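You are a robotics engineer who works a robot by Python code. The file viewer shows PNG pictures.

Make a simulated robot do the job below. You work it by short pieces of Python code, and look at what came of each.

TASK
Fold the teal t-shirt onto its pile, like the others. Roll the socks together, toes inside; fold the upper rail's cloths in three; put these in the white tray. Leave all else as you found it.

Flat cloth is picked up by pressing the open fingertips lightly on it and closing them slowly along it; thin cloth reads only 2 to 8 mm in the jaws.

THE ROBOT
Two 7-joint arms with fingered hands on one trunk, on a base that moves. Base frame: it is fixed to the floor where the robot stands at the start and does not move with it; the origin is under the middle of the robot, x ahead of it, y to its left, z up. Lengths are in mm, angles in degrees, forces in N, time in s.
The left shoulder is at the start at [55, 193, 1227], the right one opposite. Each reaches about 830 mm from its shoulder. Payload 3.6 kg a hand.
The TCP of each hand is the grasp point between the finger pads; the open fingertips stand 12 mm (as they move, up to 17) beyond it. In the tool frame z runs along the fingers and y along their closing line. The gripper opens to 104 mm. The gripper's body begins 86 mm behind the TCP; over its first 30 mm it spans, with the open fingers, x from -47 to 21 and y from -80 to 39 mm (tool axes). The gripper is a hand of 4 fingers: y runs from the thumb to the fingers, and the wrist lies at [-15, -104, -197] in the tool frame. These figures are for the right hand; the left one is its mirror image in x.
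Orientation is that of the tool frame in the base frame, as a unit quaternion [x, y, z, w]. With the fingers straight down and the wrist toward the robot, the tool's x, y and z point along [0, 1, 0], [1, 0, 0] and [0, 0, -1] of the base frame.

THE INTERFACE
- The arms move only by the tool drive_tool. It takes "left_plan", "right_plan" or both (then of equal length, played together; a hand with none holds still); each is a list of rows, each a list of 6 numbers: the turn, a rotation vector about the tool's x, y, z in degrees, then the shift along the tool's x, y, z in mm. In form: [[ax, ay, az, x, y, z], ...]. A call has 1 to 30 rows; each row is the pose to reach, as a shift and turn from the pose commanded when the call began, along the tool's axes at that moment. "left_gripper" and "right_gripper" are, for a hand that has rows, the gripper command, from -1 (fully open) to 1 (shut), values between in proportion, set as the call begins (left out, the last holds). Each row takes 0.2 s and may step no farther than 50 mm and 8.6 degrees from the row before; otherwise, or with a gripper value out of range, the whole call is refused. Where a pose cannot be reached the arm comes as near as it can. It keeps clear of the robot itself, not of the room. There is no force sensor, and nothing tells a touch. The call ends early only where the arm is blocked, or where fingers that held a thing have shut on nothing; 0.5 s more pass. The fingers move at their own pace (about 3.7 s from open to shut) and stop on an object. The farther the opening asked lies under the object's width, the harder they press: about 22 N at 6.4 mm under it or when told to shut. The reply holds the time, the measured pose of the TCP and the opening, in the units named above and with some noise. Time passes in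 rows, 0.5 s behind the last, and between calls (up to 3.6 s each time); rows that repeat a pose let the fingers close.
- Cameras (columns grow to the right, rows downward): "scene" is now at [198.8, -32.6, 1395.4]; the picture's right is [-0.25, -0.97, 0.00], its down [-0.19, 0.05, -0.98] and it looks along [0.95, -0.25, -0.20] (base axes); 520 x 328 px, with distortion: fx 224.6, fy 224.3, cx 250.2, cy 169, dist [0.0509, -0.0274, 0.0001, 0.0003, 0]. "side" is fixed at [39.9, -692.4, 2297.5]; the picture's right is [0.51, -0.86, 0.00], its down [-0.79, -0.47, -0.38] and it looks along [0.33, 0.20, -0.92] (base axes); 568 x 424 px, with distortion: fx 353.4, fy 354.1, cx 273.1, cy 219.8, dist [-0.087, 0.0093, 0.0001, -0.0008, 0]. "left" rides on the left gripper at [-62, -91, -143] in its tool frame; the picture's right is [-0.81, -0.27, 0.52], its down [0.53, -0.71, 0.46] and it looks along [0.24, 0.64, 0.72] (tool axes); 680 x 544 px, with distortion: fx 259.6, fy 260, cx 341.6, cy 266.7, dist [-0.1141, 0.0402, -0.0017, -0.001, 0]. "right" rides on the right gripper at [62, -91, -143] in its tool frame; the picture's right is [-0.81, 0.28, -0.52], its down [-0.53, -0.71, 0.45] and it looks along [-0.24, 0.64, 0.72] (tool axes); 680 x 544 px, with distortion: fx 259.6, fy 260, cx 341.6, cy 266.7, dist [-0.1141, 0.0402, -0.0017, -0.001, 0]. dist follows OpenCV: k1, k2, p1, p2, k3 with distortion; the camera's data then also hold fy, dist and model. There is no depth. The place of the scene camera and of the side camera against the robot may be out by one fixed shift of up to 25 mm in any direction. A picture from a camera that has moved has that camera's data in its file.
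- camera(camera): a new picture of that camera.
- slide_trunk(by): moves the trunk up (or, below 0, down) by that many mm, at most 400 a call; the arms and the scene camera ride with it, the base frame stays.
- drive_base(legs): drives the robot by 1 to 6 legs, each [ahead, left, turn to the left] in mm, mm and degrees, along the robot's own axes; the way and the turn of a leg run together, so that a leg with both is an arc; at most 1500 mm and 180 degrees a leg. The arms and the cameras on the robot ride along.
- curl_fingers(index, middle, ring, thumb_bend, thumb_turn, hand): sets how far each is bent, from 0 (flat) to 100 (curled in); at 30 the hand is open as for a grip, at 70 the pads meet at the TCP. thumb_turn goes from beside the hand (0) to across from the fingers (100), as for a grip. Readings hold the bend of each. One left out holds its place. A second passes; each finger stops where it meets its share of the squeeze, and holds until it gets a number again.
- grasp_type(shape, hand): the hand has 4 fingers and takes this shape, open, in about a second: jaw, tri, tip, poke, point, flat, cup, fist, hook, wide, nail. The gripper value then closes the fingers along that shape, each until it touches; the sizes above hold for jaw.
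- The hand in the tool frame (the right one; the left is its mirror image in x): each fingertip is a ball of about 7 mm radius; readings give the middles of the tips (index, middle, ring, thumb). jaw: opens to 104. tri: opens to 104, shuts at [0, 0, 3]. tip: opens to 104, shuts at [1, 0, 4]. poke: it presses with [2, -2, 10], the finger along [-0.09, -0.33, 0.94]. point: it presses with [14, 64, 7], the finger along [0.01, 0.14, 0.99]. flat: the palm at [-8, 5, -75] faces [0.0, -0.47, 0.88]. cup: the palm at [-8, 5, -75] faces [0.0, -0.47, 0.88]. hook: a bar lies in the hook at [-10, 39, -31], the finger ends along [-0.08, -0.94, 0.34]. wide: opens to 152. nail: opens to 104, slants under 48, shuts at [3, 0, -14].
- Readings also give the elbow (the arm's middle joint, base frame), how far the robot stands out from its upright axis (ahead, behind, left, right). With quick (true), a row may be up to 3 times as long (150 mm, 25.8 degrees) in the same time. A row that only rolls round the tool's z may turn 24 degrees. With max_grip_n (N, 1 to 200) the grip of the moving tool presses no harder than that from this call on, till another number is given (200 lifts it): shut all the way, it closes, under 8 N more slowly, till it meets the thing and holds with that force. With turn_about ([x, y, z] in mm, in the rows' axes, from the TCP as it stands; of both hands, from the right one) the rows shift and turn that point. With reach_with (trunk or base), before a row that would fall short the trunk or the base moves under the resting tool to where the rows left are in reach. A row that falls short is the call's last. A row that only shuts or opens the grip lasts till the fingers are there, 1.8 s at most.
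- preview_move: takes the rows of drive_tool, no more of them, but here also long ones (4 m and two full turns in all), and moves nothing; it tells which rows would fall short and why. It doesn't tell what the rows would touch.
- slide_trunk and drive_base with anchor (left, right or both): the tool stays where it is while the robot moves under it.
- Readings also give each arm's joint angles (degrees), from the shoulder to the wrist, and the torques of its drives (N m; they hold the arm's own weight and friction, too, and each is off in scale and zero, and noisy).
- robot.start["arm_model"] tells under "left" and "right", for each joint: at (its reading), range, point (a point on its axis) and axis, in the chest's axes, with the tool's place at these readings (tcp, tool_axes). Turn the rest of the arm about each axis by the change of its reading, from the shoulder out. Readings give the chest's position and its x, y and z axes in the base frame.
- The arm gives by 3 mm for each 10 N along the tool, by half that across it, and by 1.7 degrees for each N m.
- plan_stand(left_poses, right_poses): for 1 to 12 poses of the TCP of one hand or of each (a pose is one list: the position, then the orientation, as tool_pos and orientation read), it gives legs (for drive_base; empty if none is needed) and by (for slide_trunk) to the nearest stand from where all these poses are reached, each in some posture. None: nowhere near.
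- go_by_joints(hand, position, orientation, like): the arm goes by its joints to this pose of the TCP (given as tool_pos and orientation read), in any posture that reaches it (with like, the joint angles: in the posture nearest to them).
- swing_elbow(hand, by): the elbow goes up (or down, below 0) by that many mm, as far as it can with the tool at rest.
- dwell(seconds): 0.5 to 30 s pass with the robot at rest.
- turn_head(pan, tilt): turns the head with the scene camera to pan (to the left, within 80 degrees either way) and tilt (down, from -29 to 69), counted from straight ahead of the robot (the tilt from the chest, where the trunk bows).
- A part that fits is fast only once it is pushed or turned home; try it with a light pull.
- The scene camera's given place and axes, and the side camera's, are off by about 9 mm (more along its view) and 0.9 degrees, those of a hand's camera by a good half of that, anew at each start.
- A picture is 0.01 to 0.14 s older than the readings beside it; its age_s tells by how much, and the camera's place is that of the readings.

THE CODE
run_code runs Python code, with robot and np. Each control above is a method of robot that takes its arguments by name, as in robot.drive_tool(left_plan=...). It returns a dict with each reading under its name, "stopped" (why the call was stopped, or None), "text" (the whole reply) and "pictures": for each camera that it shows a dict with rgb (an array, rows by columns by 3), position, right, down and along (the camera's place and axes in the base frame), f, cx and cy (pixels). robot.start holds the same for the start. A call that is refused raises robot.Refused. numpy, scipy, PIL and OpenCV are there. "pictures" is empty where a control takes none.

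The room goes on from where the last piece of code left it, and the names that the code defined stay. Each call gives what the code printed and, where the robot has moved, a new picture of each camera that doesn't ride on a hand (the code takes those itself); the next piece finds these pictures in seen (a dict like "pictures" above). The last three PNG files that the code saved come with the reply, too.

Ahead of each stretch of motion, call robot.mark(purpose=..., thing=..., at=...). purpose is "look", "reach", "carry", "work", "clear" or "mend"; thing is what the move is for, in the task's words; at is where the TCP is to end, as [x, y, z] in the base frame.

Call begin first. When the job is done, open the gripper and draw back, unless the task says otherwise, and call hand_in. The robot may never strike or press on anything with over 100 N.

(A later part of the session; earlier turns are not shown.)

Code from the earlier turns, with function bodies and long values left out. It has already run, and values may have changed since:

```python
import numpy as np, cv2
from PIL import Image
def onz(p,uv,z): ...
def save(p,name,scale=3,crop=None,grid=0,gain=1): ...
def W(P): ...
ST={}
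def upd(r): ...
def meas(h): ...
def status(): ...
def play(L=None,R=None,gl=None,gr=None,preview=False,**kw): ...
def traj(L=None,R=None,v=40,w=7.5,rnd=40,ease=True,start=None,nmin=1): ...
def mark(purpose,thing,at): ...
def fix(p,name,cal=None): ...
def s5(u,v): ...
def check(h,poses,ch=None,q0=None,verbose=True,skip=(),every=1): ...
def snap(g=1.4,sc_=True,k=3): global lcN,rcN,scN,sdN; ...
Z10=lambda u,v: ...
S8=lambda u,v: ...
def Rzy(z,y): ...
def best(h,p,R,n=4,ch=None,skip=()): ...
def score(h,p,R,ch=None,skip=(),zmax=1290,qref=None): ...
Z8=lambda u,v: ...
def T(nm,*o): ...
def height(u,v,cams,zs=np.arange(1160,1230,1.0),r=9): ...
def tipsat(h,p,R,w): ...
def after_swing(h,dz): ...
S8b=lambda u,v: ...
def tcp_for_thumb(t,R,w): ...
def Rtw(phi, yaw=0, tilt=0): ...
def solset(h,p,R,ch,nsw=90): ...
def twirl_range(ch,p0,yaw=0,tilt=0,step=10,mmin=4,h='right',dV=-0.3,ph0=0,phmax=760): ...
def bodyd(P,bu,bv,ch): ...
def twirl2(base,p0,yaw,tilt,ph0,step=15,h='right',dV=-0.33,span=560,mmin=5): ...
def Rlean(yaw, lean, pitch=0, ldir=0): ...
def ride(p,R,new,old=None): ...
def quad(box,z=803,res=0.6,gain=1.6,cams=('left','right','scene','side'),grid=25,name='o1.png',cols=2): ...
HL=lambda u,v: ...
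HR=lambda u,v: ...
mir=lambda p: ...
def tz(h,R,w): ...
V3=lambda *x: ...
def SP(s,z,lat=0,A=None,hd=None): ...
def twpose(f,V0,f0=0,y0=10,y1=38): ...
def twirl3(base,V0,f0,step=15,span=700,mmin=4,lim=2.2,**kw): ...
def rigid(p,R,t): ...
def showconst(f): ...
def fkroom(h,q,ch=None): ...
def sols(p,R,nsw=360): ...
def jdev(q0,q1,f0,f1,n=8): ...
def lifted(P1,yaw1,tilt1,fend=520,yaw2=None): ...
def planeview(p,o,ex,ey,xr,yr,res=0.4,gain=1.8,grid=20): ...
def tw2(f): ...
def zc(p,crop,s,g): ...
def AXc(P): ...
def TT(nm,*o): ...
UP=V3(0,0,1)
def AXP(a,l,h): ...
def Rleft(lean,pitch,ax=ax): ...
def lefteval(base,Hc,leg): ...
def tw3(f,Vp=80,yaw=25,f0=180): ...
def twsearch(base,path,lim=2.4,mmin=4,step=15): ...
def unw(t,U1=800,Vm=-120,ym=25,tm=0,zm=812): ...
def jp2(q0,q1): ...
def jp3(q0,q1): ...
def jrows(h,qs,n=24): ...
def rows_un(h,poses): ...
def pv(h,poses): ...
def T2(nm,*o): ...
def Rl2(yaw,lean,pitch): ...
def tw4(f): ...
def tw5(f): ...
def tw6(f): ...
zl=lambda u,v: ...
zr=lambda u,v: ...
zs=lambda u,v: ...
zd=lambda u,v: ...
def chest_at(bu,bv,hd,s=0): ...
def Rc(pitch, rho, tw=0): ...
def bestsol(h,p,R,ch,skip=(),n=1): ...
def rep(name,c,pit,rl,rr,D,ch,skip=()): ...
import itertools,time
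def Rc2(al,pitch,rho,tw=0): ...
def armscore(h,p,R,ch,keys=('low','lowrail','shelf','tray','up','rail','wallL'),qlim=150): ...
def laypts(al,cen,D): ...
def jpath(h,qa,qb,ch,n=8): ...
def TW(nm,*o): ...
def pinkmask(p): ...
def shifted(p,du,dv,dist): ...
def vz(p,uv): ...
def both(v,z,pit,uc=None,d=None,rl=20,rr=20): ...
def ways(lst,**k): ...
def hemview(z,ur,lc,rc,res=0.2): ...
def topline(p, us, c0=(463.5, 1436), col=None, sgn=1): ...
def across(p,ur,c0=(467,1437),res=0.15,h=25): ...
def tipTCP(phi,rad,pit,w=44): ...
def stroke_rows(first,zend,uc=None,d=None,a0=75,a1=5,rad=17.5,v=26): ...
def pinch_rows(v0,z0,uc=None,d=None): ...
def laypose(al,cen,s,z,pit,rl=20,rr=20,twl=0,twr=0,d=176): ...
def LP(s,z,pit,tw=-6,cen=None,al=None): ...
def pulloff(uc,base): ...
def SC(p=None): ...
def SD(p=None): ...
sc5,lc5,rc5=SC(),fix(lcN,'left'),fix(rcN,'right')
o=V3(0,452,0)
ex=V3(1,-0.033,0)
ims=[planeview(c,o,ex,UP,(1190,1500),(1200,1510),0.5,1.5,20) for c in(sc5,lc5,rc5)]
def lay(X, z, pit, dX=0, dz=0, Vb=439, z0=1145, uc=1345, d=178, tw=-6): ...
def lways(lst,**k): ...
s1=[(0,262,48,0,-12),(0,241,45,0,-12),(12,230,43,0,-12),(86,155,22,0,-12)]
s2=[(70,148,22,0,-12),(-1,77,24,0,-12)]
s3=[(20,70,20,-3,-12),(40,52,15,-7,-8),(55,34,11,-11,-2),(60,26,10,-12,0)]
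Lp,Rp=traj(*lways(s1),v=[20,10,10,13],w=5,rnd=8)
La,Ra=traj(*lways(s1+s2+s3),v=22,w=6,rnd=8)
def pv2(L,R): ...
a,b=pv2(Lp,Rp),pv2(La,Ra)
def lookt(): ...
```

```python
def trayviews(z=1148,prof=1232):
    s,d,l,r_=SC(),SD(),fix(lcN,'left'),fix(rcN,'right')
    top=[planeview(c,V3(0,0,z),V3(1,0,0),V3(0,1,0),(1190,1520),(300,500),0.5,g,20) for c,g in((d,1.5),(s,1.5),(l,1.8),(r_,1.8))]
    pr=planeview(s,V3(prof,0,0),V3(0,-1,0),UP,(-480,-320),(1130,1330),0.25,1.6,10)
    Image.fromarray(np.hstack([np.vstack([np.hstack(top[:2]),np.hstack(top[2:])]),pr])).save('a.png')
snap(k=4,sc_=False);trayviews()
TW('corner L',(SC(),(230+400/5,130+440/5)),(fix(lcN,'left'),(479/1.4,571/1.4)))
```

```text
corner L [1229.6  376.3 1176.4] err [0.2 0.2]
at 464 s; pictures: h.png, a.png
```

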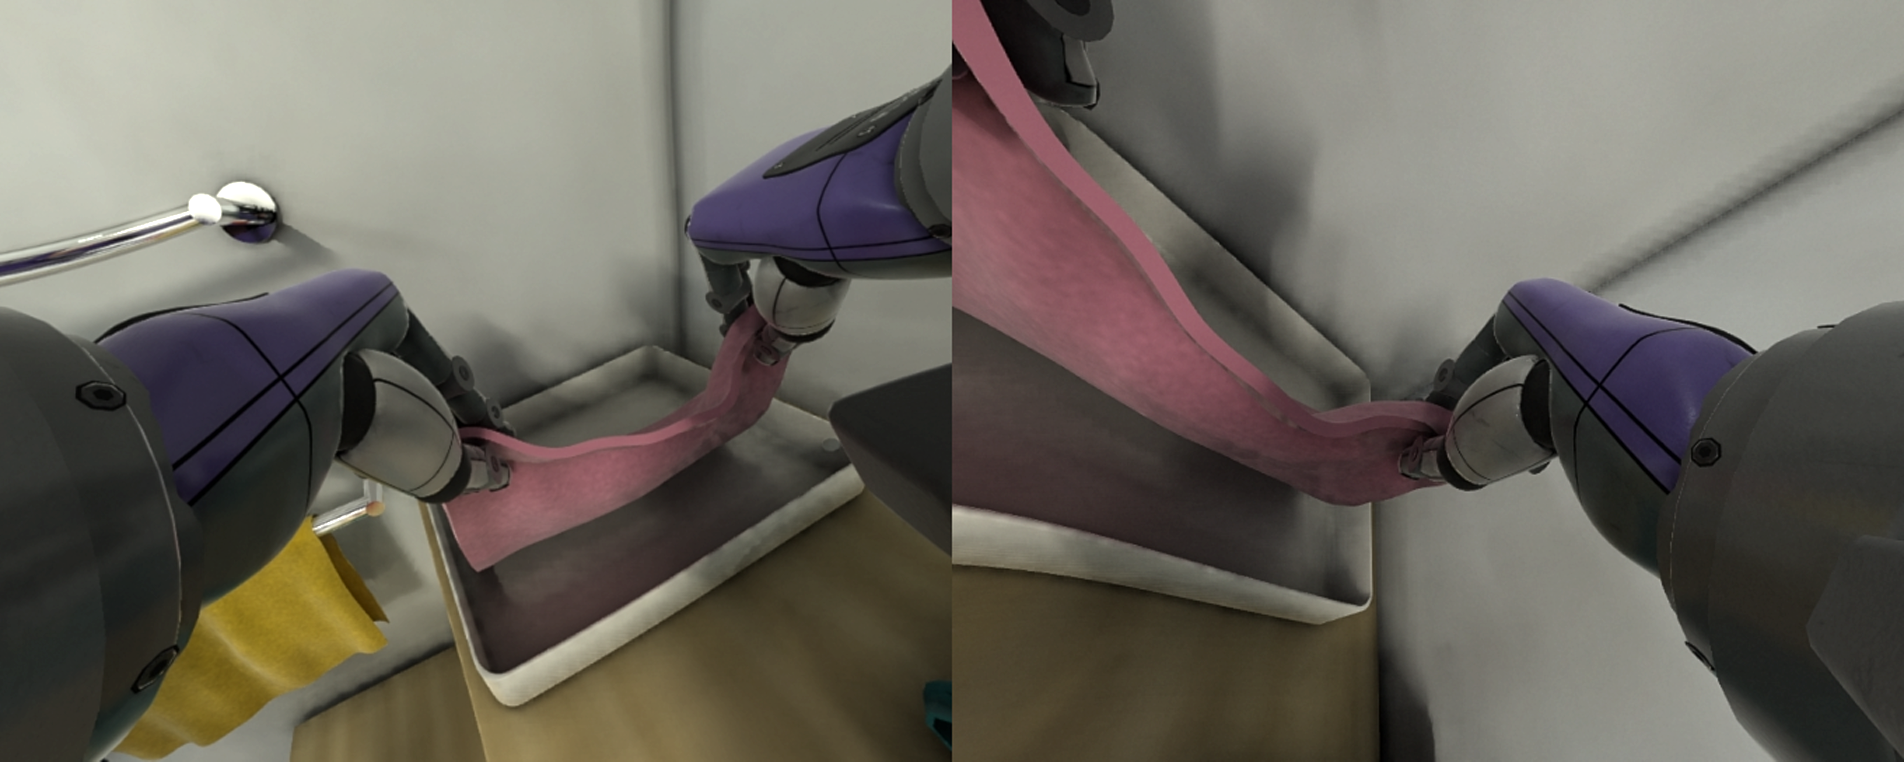

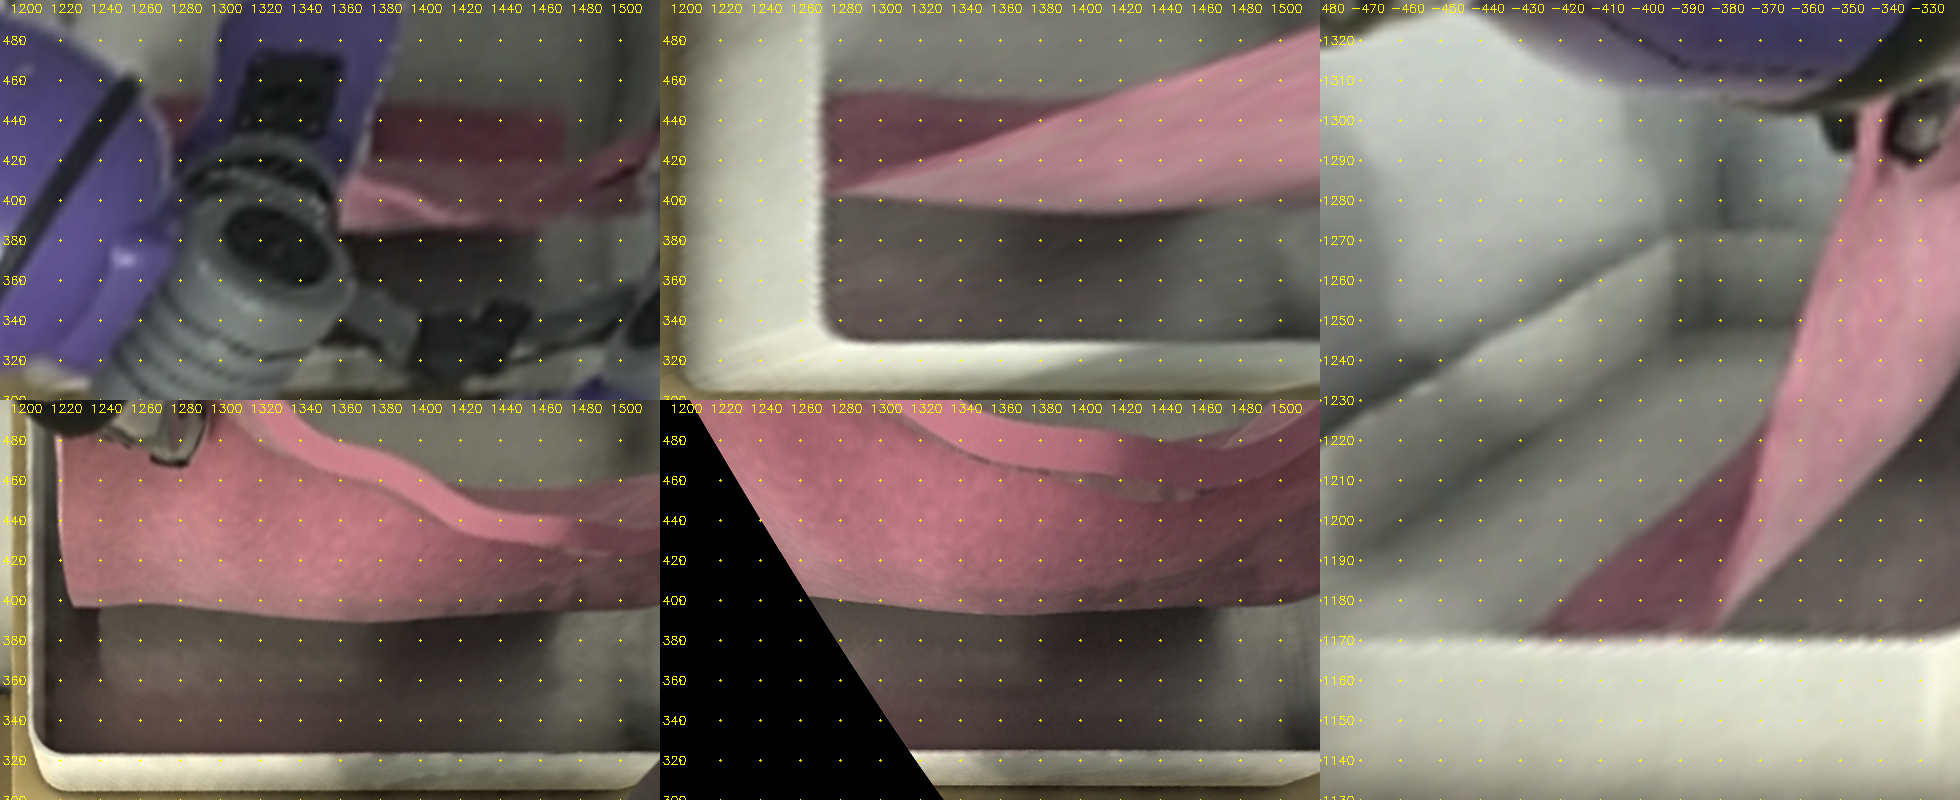

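```python
l6,r6=fix(lcN,'left'),fix(rcN,'right')
pl,Rl_=meas('left');pr,Rr_=meas('right')
ims=[planeview(l6,pl+Rl_@[0,-3,0],-Rl_[:,0],-Rl_[:,2],(-50,70),(-40,60),0.2,1.8,10),
     planeview(l6,pr+Rr_@[0,-2,0],-Rr_[:,0],-Rr_[:,2],(-70,50),(-40,60),0.2,1.8,10),
     planeview(r6,pr+Rr_@[0,-2,0],-Rr_[:,0],-Rr_[:,2],(-70,50),(-40,60),0.2,1.8,10)]
Image.fromarray(np.hstack(ims)).save('a.png')
print(W(l6['position']),W(r6['position']),W(SC()['position']))
save(lcN,'b.png',5,crop=(290,190,600,430),grid=20,gain=1.8)
```

```text
[1240.4  215.2 1405.3] [1307.2  241.8 1358.6] [ 855.8  191.7 1389.4]
at 464 s; pictures: a.png, b.png
```

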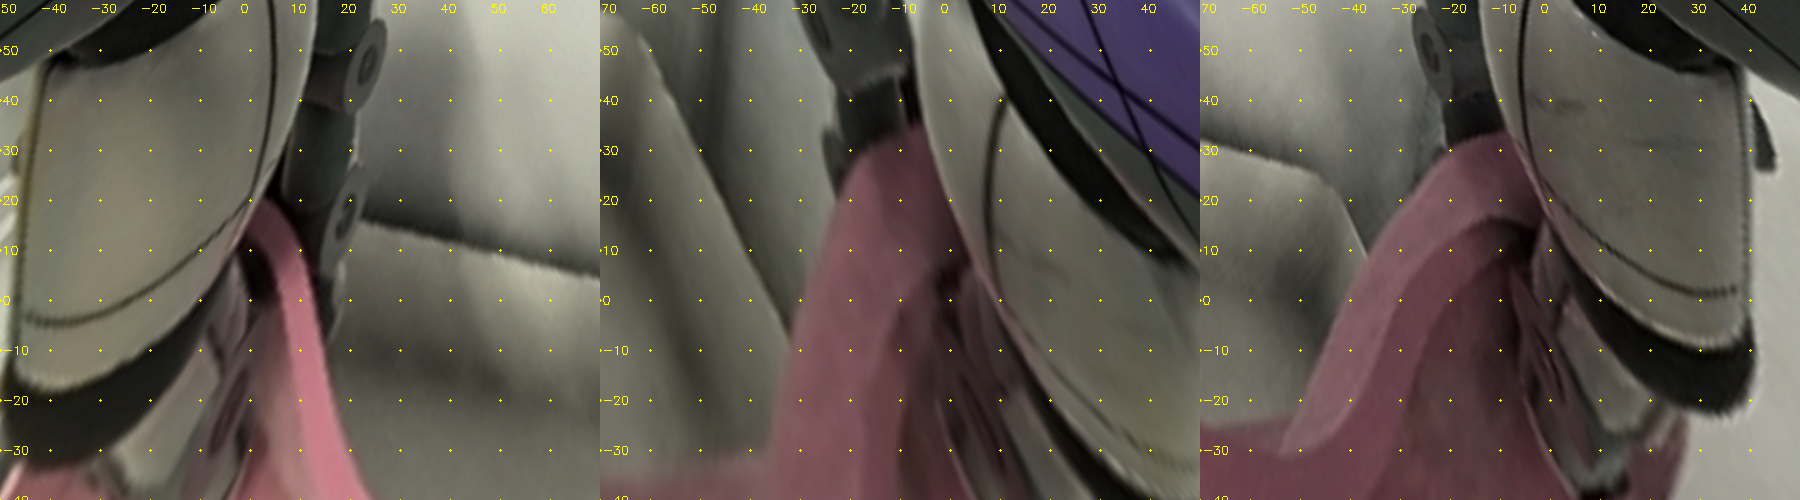

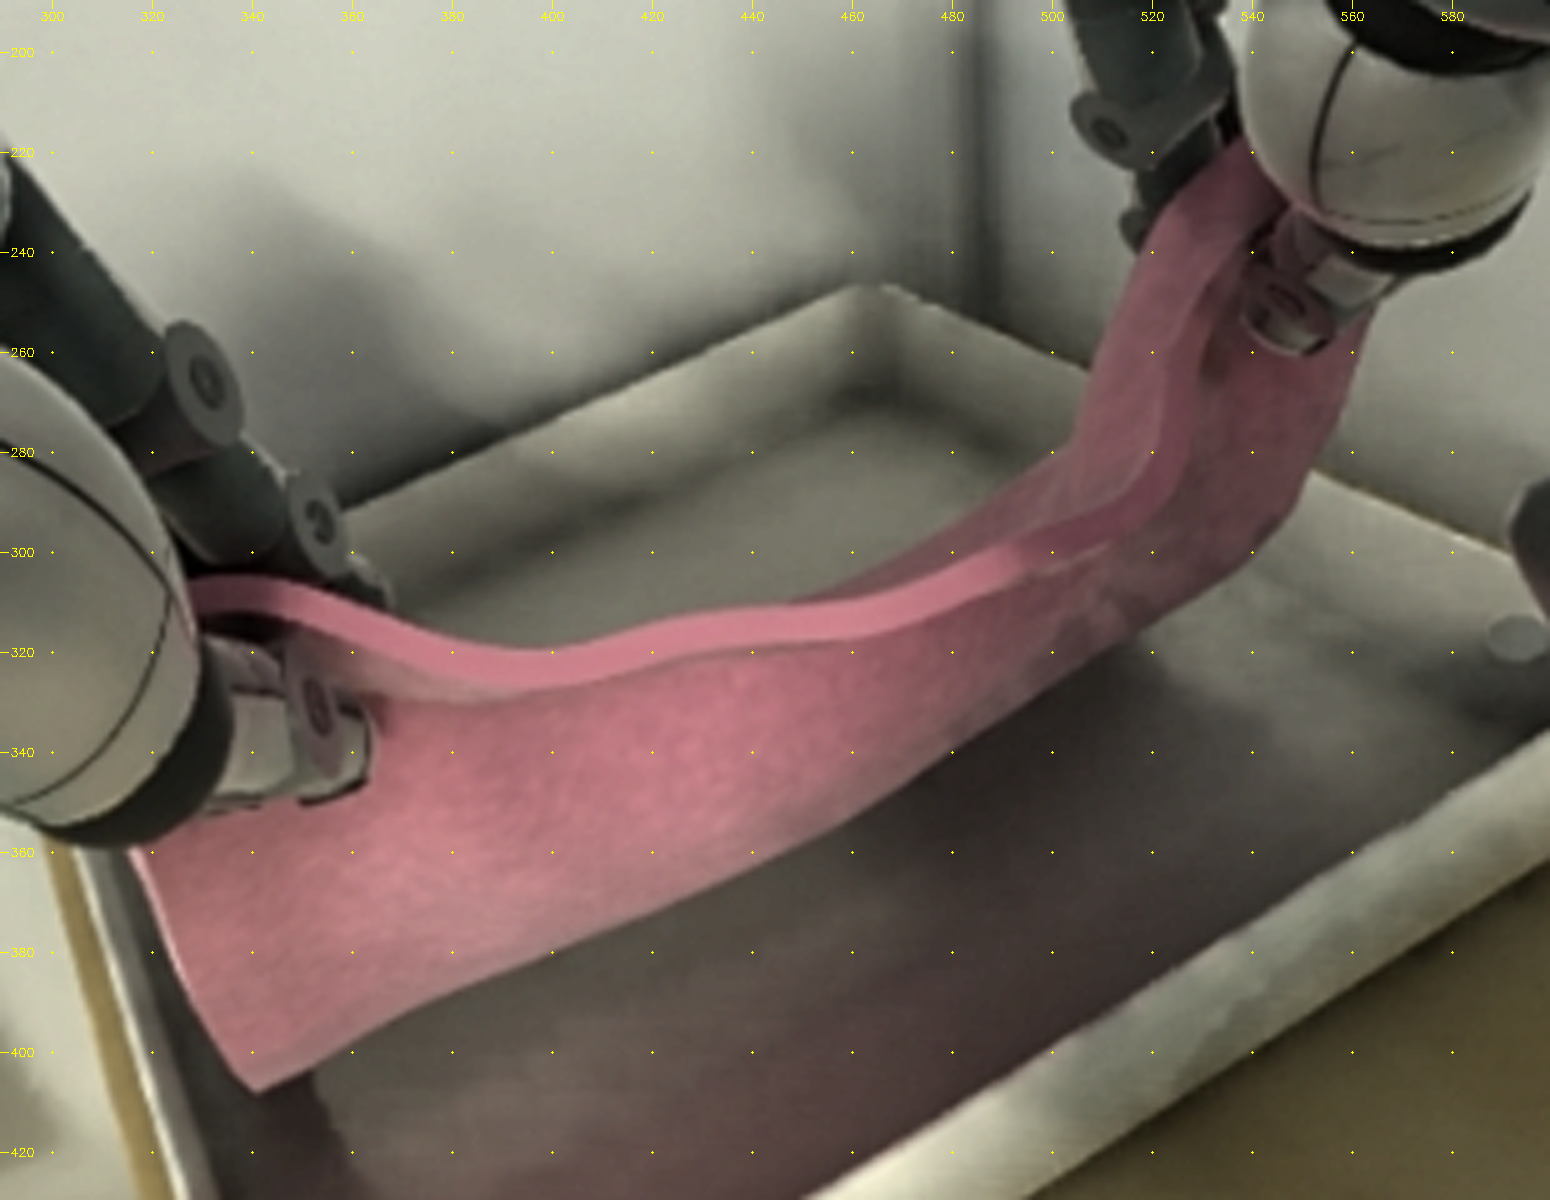

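```python
def simlay(path,Lf=218,bite=22,Lgb=16,th=4.0,mu=0.8,muc=0.8,ds=6.,speed=110,release=True,pre=None,start=None):
    # X toward the robot, z up (mid-surface of the lowest layer at z=0). path: (X,z,pitch)
    n=int(round((Lf+bite)/ds))+1;h=(Lf+bite)/(n-1);k=int(round(Lf/h));g=9810.;dt=2.5e-4
    def clamp(p):
        a=np.radians(p[2]);d=np.array([np.sin(a),np.cos(a)]);return np.array(p[:2])+(np.arange(k,n)*h-Lf)[:,None]*d
    x=np.zeros((n,2));x[k:]=clamp(path[0]);x[:k]=x[k]-np.c_[np.zeros(k),(k-np.arange(k))*h]
    if start is not None: x=start.copy()
    v=np.zeros_like(x);w=np.ones(n);w[k:]=0;Bk=g*Lgb**3/h**3
    I,J=np.triu_indices(n,3);snaps=[]
    def step(tgt,pi,pj):
        nonlocal x,v
        e=np.diff(x,axis=0);an=np.arctan2(e[:,1],e[:,0]);b=(np.diff(an)+np.pi)%(2*np.pi)-np.pi
        nn=np.c_[-e[:,1],e[:,0]]/(e**2).sum(1)[:,None];tq=np.zeros(n-1);tq[1:]-=b;tq[:-1]+=b
        f=np.zeros_like(x);F=(Bk*h*tq)[:,None]*nn;f[1:]+=F;f[:-1]-=F;f[:,1]-=g
        v=(v+dt*f)*(1-dt*14);xp=x;x=x+dt*v*w[:,None]
        if tgt is not None: x[k:]=tgt
        for it in range(2):
          for s in(0,1):
            a=np.arange(s,n-1,2);d=x[a+1]-x[a];l=np.linalg.norm(d,axis=1);c=((l-h)/l/np.maximum(w[a]+w[a+1],1e-9))[:,None]*d
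            x[a]+=c*w[a,None];x[a+1]-=c*w[a+1,None]
        if len(pi):
            for a,b_ in((pi,pj),(pj,pi)):
                b0=np.minimum(b_,n-2);d=x[b0+1]-x[b0];t=np.clip(((x[a]-x[b0])*d).sum(1)/(d*d).sum(1),0,1)[:,None];q=x[b0]+t*d;r=x[a]-q;l=np.linalg.norm(r,axis=1);m=l<th
                if m.any():
                    a,b0,t,r,l=a[m],b0[m],t[m],r[m],l[m];nr=r/l[:,None];pen=(th-l)*.5
                    rel=(x[a]-xp[a])-((x[b0]-xp[b0])*(1-t)+(x[b0+1]-xp[b0+1])*t);rt=rel-(rel*nr).sum(1)[:,None]*nr;lt=np.linalg.norm(rt,axis=1)+1e-12
                    c=.5*(nr*pen[:,None]-rt*np.minimum(.5,muc*pen/lt)[:,None])
                    np.add.at(x,a,c*w[a,None]);np.add.at(x,b0,-c*(1-t)*w[b0,None]);np.add.at(x,b0+1,-c*t*w[b0+1,None])
        m=(x[:,1]<0)&(w>0);pen=-x[m,1];x[m,1]=0;dx=x[m,0]-xp[m,0];x[m,0]-=np.sign(dx)*np.minimum(abs(dx),mu*pen)
        v=(x-xp)/dt
    def run(a,b,T,free=False):
        N=int(T/dt)
        for i in range(N):
            if i%40==0: m=np.linalg.norm(x[I]-x[J],axis=1)<th+h+2;pi,pj=I[m],J[m]
            step(None if free else clamp(a+(b-a)*(i+1)/N),pi,pj)
    P=np.array(path,float);run(P[0],P[0],.25)
    for a,b in zip(P[:-1],P[1:]): run(a,b,max(.12,np.linalg.norm(b[:2]-a[:2])/speed));snaps.append(x.copy())
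    if release: w[:]=1;run(P[-1],P[-1],.6,True);snaps.append(x.copy())
    return snaps
def plotsim(sets,name='a.png'):
    ims=[]
    for lab,sn in sets:
        im=np.full((560,460,3),255,np.uint8);f=lambda p:np.c_[(p[:,0]+25)*3,540-p[:,1]*3].round().astype(np.int32)
        for X in range(-20,121,20): cv2.line(im,(int((X+25)*3),0),(int((X+25)*3),560),(225,225,225));cv2.putText(im,str(X),(int((X+25)*3)-8,556),0,.35,(0,0,0))
        for z in range(0,181,20): cv2.line(im,(0,540-3*z),(460,540-3*z),(225,225,225));cv2.putText(im,str(z),(0,540-3*z),0,.35,(0,0,0))
        for i,s in enumerate(sn): cv2.polylines(im,[f(s)],False,(255,0,0) if i==len(sn)-1 else (0,int(200*i/len(sn)),255-int(200*i/len(sn))),2 if i==len(sn)-1 else 1,cv2.LINE_AA)
        cv2.putText(im,lab,(40,14),0,.45,(0,0,0));ims.append(im)
    Image.fromarray(np.hstack(ims)).save(name)
def panels(x):
    X=x[:,0];h=np.linalg.norm(x[1]-x[0]);n=len(X);i=int(np.argmax(X[:n//2+3]));j=i+int(np.argmin(X[i:]))
    return dict(hem=round(X[0]),apex1=round(X[i]),apex2=round(X[j]),end=round(X[-1]),L=(round(i*h),round((j-i)*h),round((n-1-j)*h)),top=round(x[:,1].max()))
t0=time.time();sets=[]
for Lgb in(13,20):
    sn=simlay([(8,226,45),(22,214,43),(97,153,22),(97,153,22),(84,141,22),(68,134,22),(0,70,24),(20,62,20),(40,46,15),(53,32,11),(58,23,10)],Lgb=Lgb)
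    print(Lgb,panels(sn[-1]),time.time()-t0);sets.append((f'Lgb {Lgb}',sn))
plotsim(sets)
```

```text
13 {'hem': -2, 'apex1': 82, 'apex2': 12, 'end': 85, 'L': (84, 78, 78), 'top': 16} 3.6934306621551514
20 {'hem': 4, 'apex1': 86, 'apex2': 15, 'end': 78, 'L': (84, 84, 72), 'top': 24} 7.1715087890625
at 464 s; pictures: a.png
```

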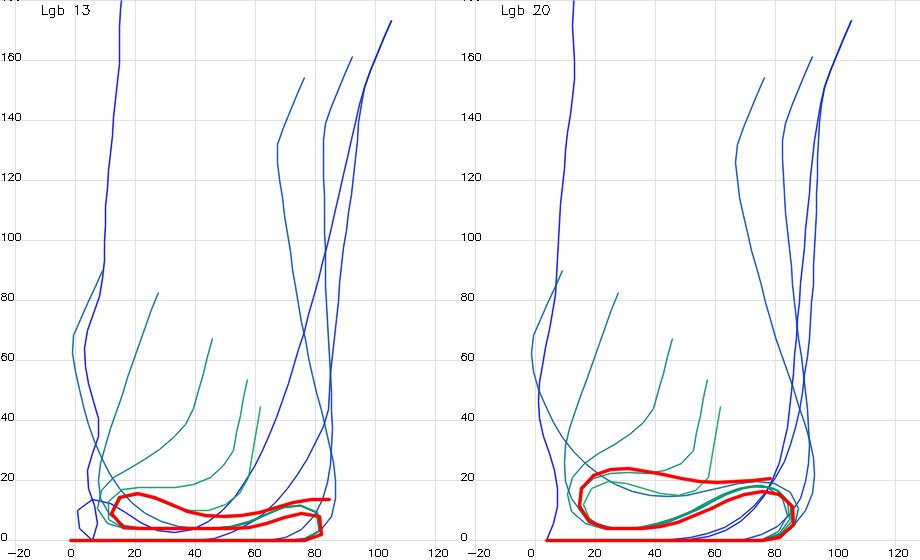

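```python
base_=simlay([(2,226,45),(4,216,45),(18,208,43),(97,153,22),(97,153,22)],Lgb=17,Lf=220,bite=22,release=False)
x0_=base_[-1].copy();print('hem',x0_[0])
sets=[]
for nm,pth in(('a',[(78,147,22),(62,138,22),(-14,66,24),(8,60,20),(30,46,15),(46,32,11),(52,23,10)]),
              ('b',[(76,150,22),(60,141,22),(-18,66,24),(4,60,20),(28,46,15),(44,32,11),(52,23,10)]),
              ('c',[(76,150,22),(60,141,22),(-22,58,24),(0,56,20),(26,44,15),(44,32,11),(52,23,10)])):
    for Lgb in(14,20):
        sn=simlay([(97,153,22)]+pth,Lgb=Lgb,Lf=220,bite=22,start=x0_);print(nm,Lgb,panels(sn[-1]))
        if Lgb==20 or nm=='b': sets.append((nm+str(Lgb),sn))
plotsim(sets)
```

```text
hem [-3.1  0.1]
a 14 {'hem': -7, 'apex1': 76, 'apex2': 4, 'end': 78, 'L': (85, 79, 79), 'top': 17}
a 20 {'hem': -10, 'apex1': 75, 'apex2': 6, 'end': 72, 'L': (91, 79, 73), 'top': 25}
b 14 {'hem': -7, 'apex1': 74, 'apex2': 4, 'end': 80, 'L': (85, 73, 85), 'top': 16}
b 20 {'hem': -10, 'apex1': 73, 'apex2': 6, 'end': 75, 'L': (85, 79, 79), 'top': 25}
c 14 {'hem': -7, 'apex1': 75, 'apex2': 4, 'end': 78, 'L': (85, 79, 79), 'top': 17}
c 20 {'hem': -10, 'apex1': 73, 'apex2': 5, 'end': 75, 'L': (85, 79, 79), 'top': 24}
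at 464 s; pictures: a.png
```

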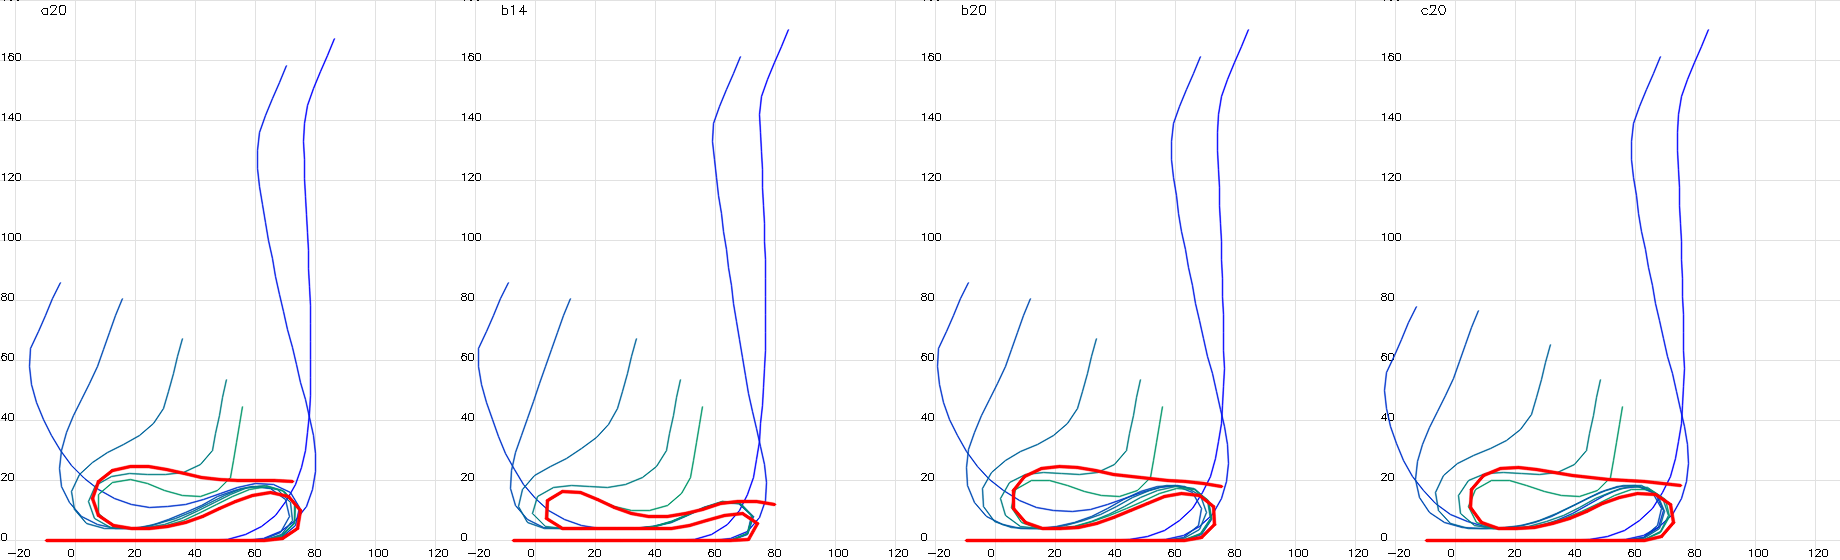

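```python
K=dict(Vb=453,z0=1147)
s2=[(76,150,22,0,-12),(60,141,22,0,-12),(-18,66,24,0,-12)]
s3=[(4,60,20,-4,-11),(28,46,15,-9,-7),(44,33,11,-11,-2),(52,26,10,-12,0)]
r=upd(robot.swing_elbow(hand='right',by=40))
print(W(ST['right_elbow']),ST['right_joint angles'])
Lp,Rp=traj(*lways(s2,**K),v=[12,12,15],w=5,rnd=8)
a=pv2(Lp,Rp);print(len(Lp),a)
if a=='ok':
    mark('work','upper rail cloth (pink)',Rp[-1][0])
    r=play(Lp,Rp);status();lookt();trayviews()
```

```text
[1204.2    2.5 1262. ] [116.2, 37.6, -51.2, 60.2, 72.9, -63.8, -26.0]
12 ok
t 469.0 stopped: None base [729.5  60.4  42.1] chest [ 753.9   86.6 1233.6] pitch 22.6 trunk [-456.0, 81.0] out [820.0, 260.0, 260.0, 350.0]
  left [1255.4  469.4 1213.8] [ 82.1  24.2 -22.1] w 0.0 elbow [ 876.9  422.3 1320. ] q [130.6, 0.5, -95.9, 70.7, 44.2, -90.4, 111.7] cmd-meas [ 0.6  0.6 -0.8]
  right [1433.8  467.5 1202.1] [ 82.1  24.2 -22. ] w 0.0 elbow [1178.9   92.2 1236. ] q [111.1, 20.6, -52.6, 41.4, 67.4, -48.0, -30.1] cmd-meas [ 0.2  0.5 -1.1]
at 469 s; pictures: scene, side, h.png, z.png, a.png
```

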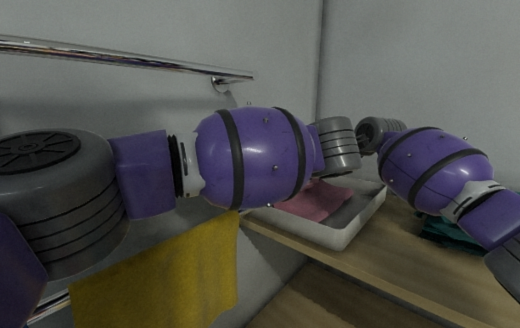

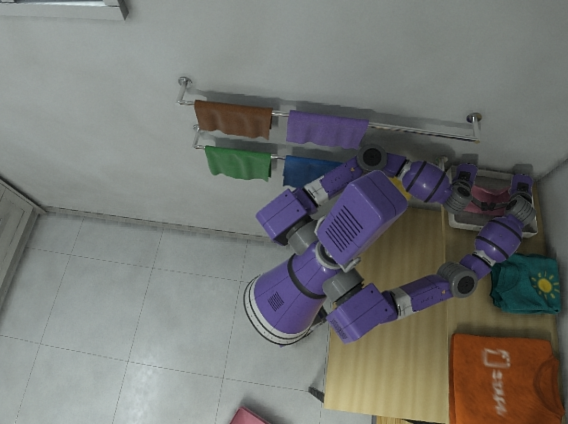

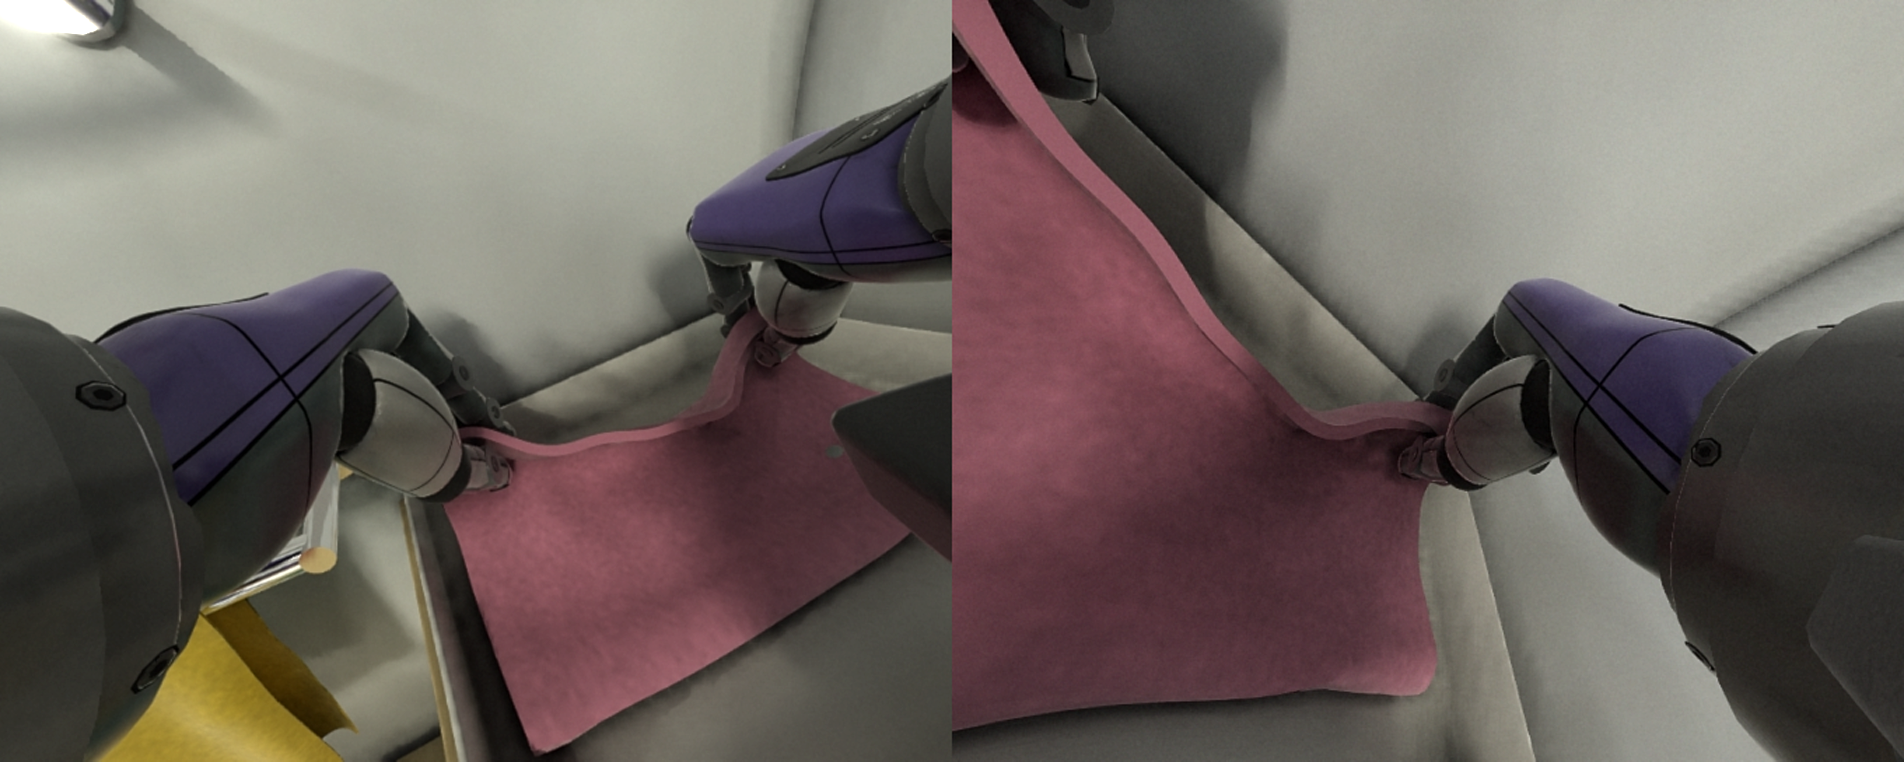

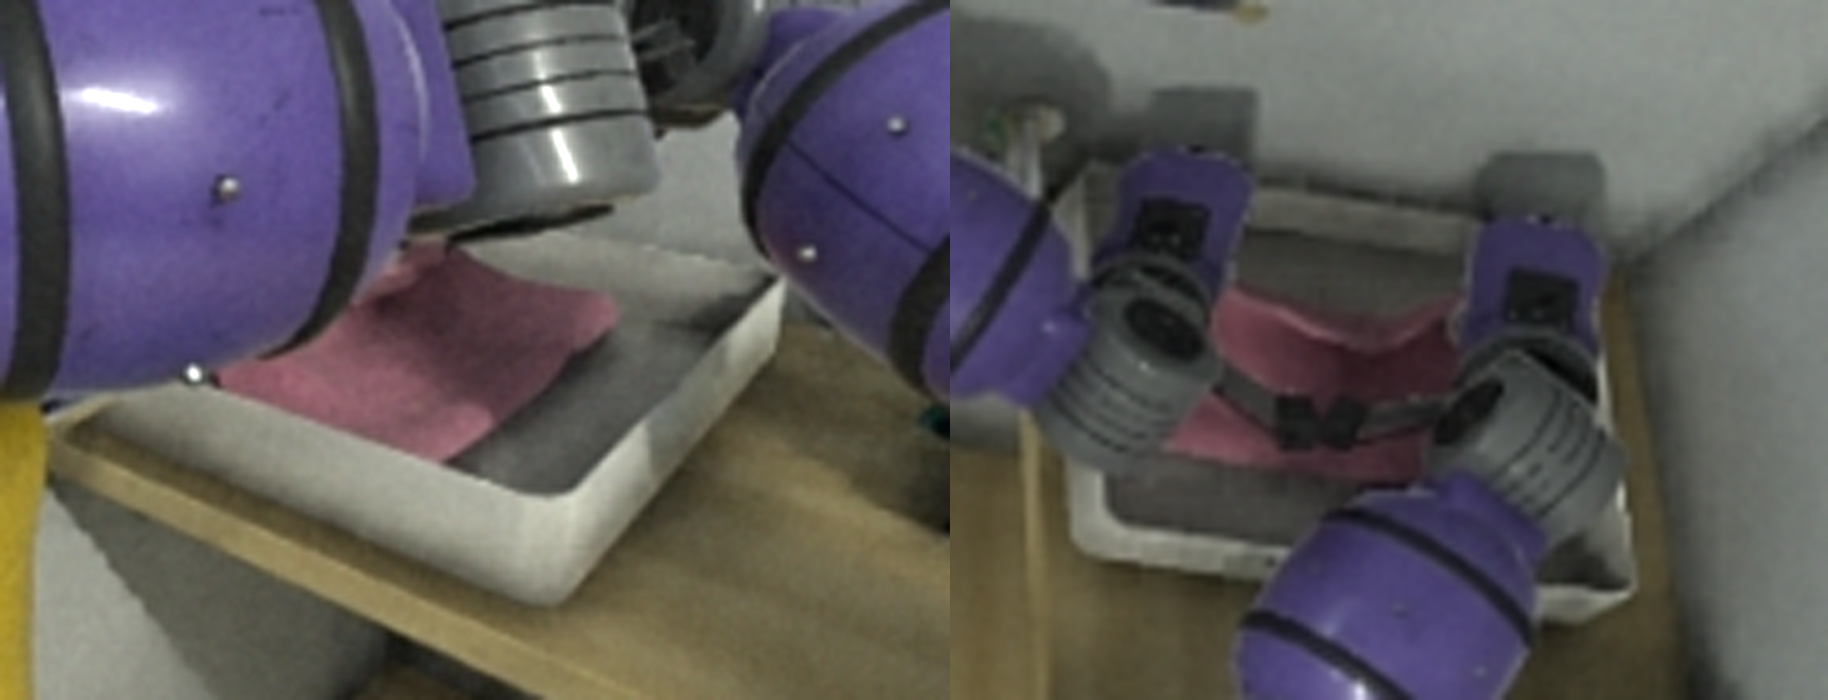

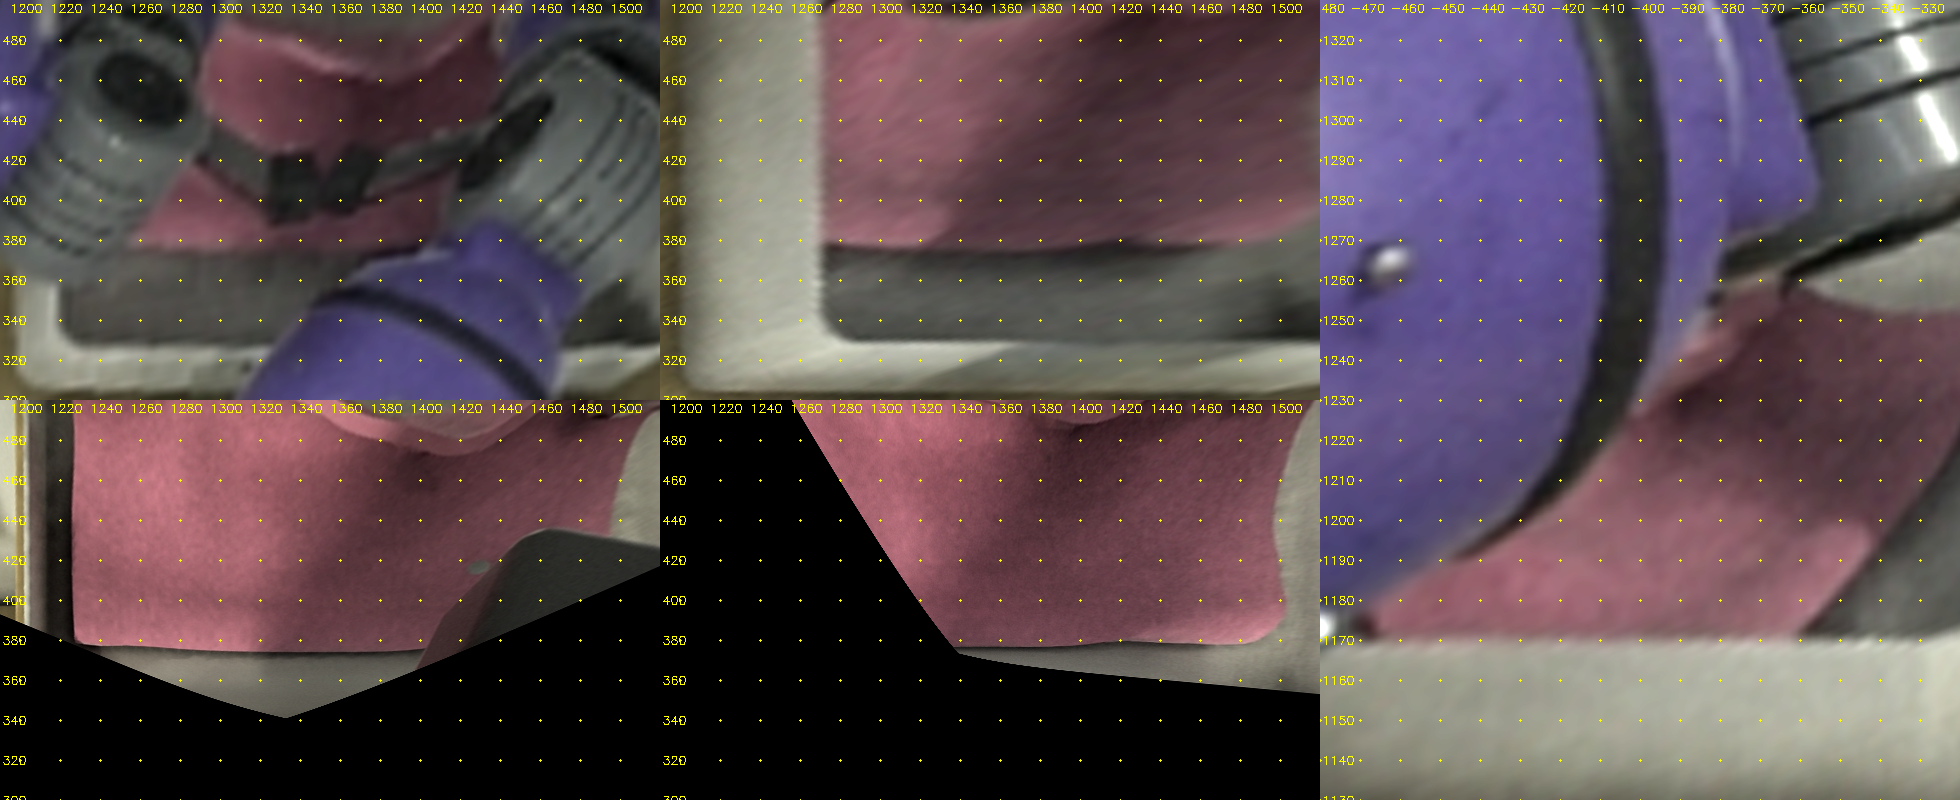

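```python
Lp,Rp=traj(*lways(s3,**K),v=11,w=4,rnd=8)
a=pv2(Lp,Rp);print(len(Lp),a)
if a=='ok':
    mark('work','upper rail cloth (pink)',Rp[-1][0])
    r=play(Lp,Rp);status();lookt();trayviews(1158)
```

```text
9 ok
t 471.2 stopped: None base [729.5  60.4  42.1] chest [ 753.5   86.5 1234.6] pitch 22.5 trunk [-456.0, 81.0] out [790.0, 260.0, 260.0, 380.0]
  left [1255.8  400.6 1173.8] [ 82.3  10.3 -22. ] w 0.0 elbow [ 892.6  408.1 1304. ] q [127.0, -3.4, -90.4, 70.4, 52.4, -93.8, 116.4] cmd-meas [ 0.2  0.5 -0.8]
  right [1433.4  410.4 1173.8] [ 82.1  10.1 -22.1] w 0.0 elbow [1188.   70. 1240.] q [111.8, 25.1, -56.0, 46.0, 66.4, -61.6, -30.3] cmd-meas [ 0.6  0.7 -0.8]
at 471 s; pictures: scene, side, h.png, z.png, a.png
```

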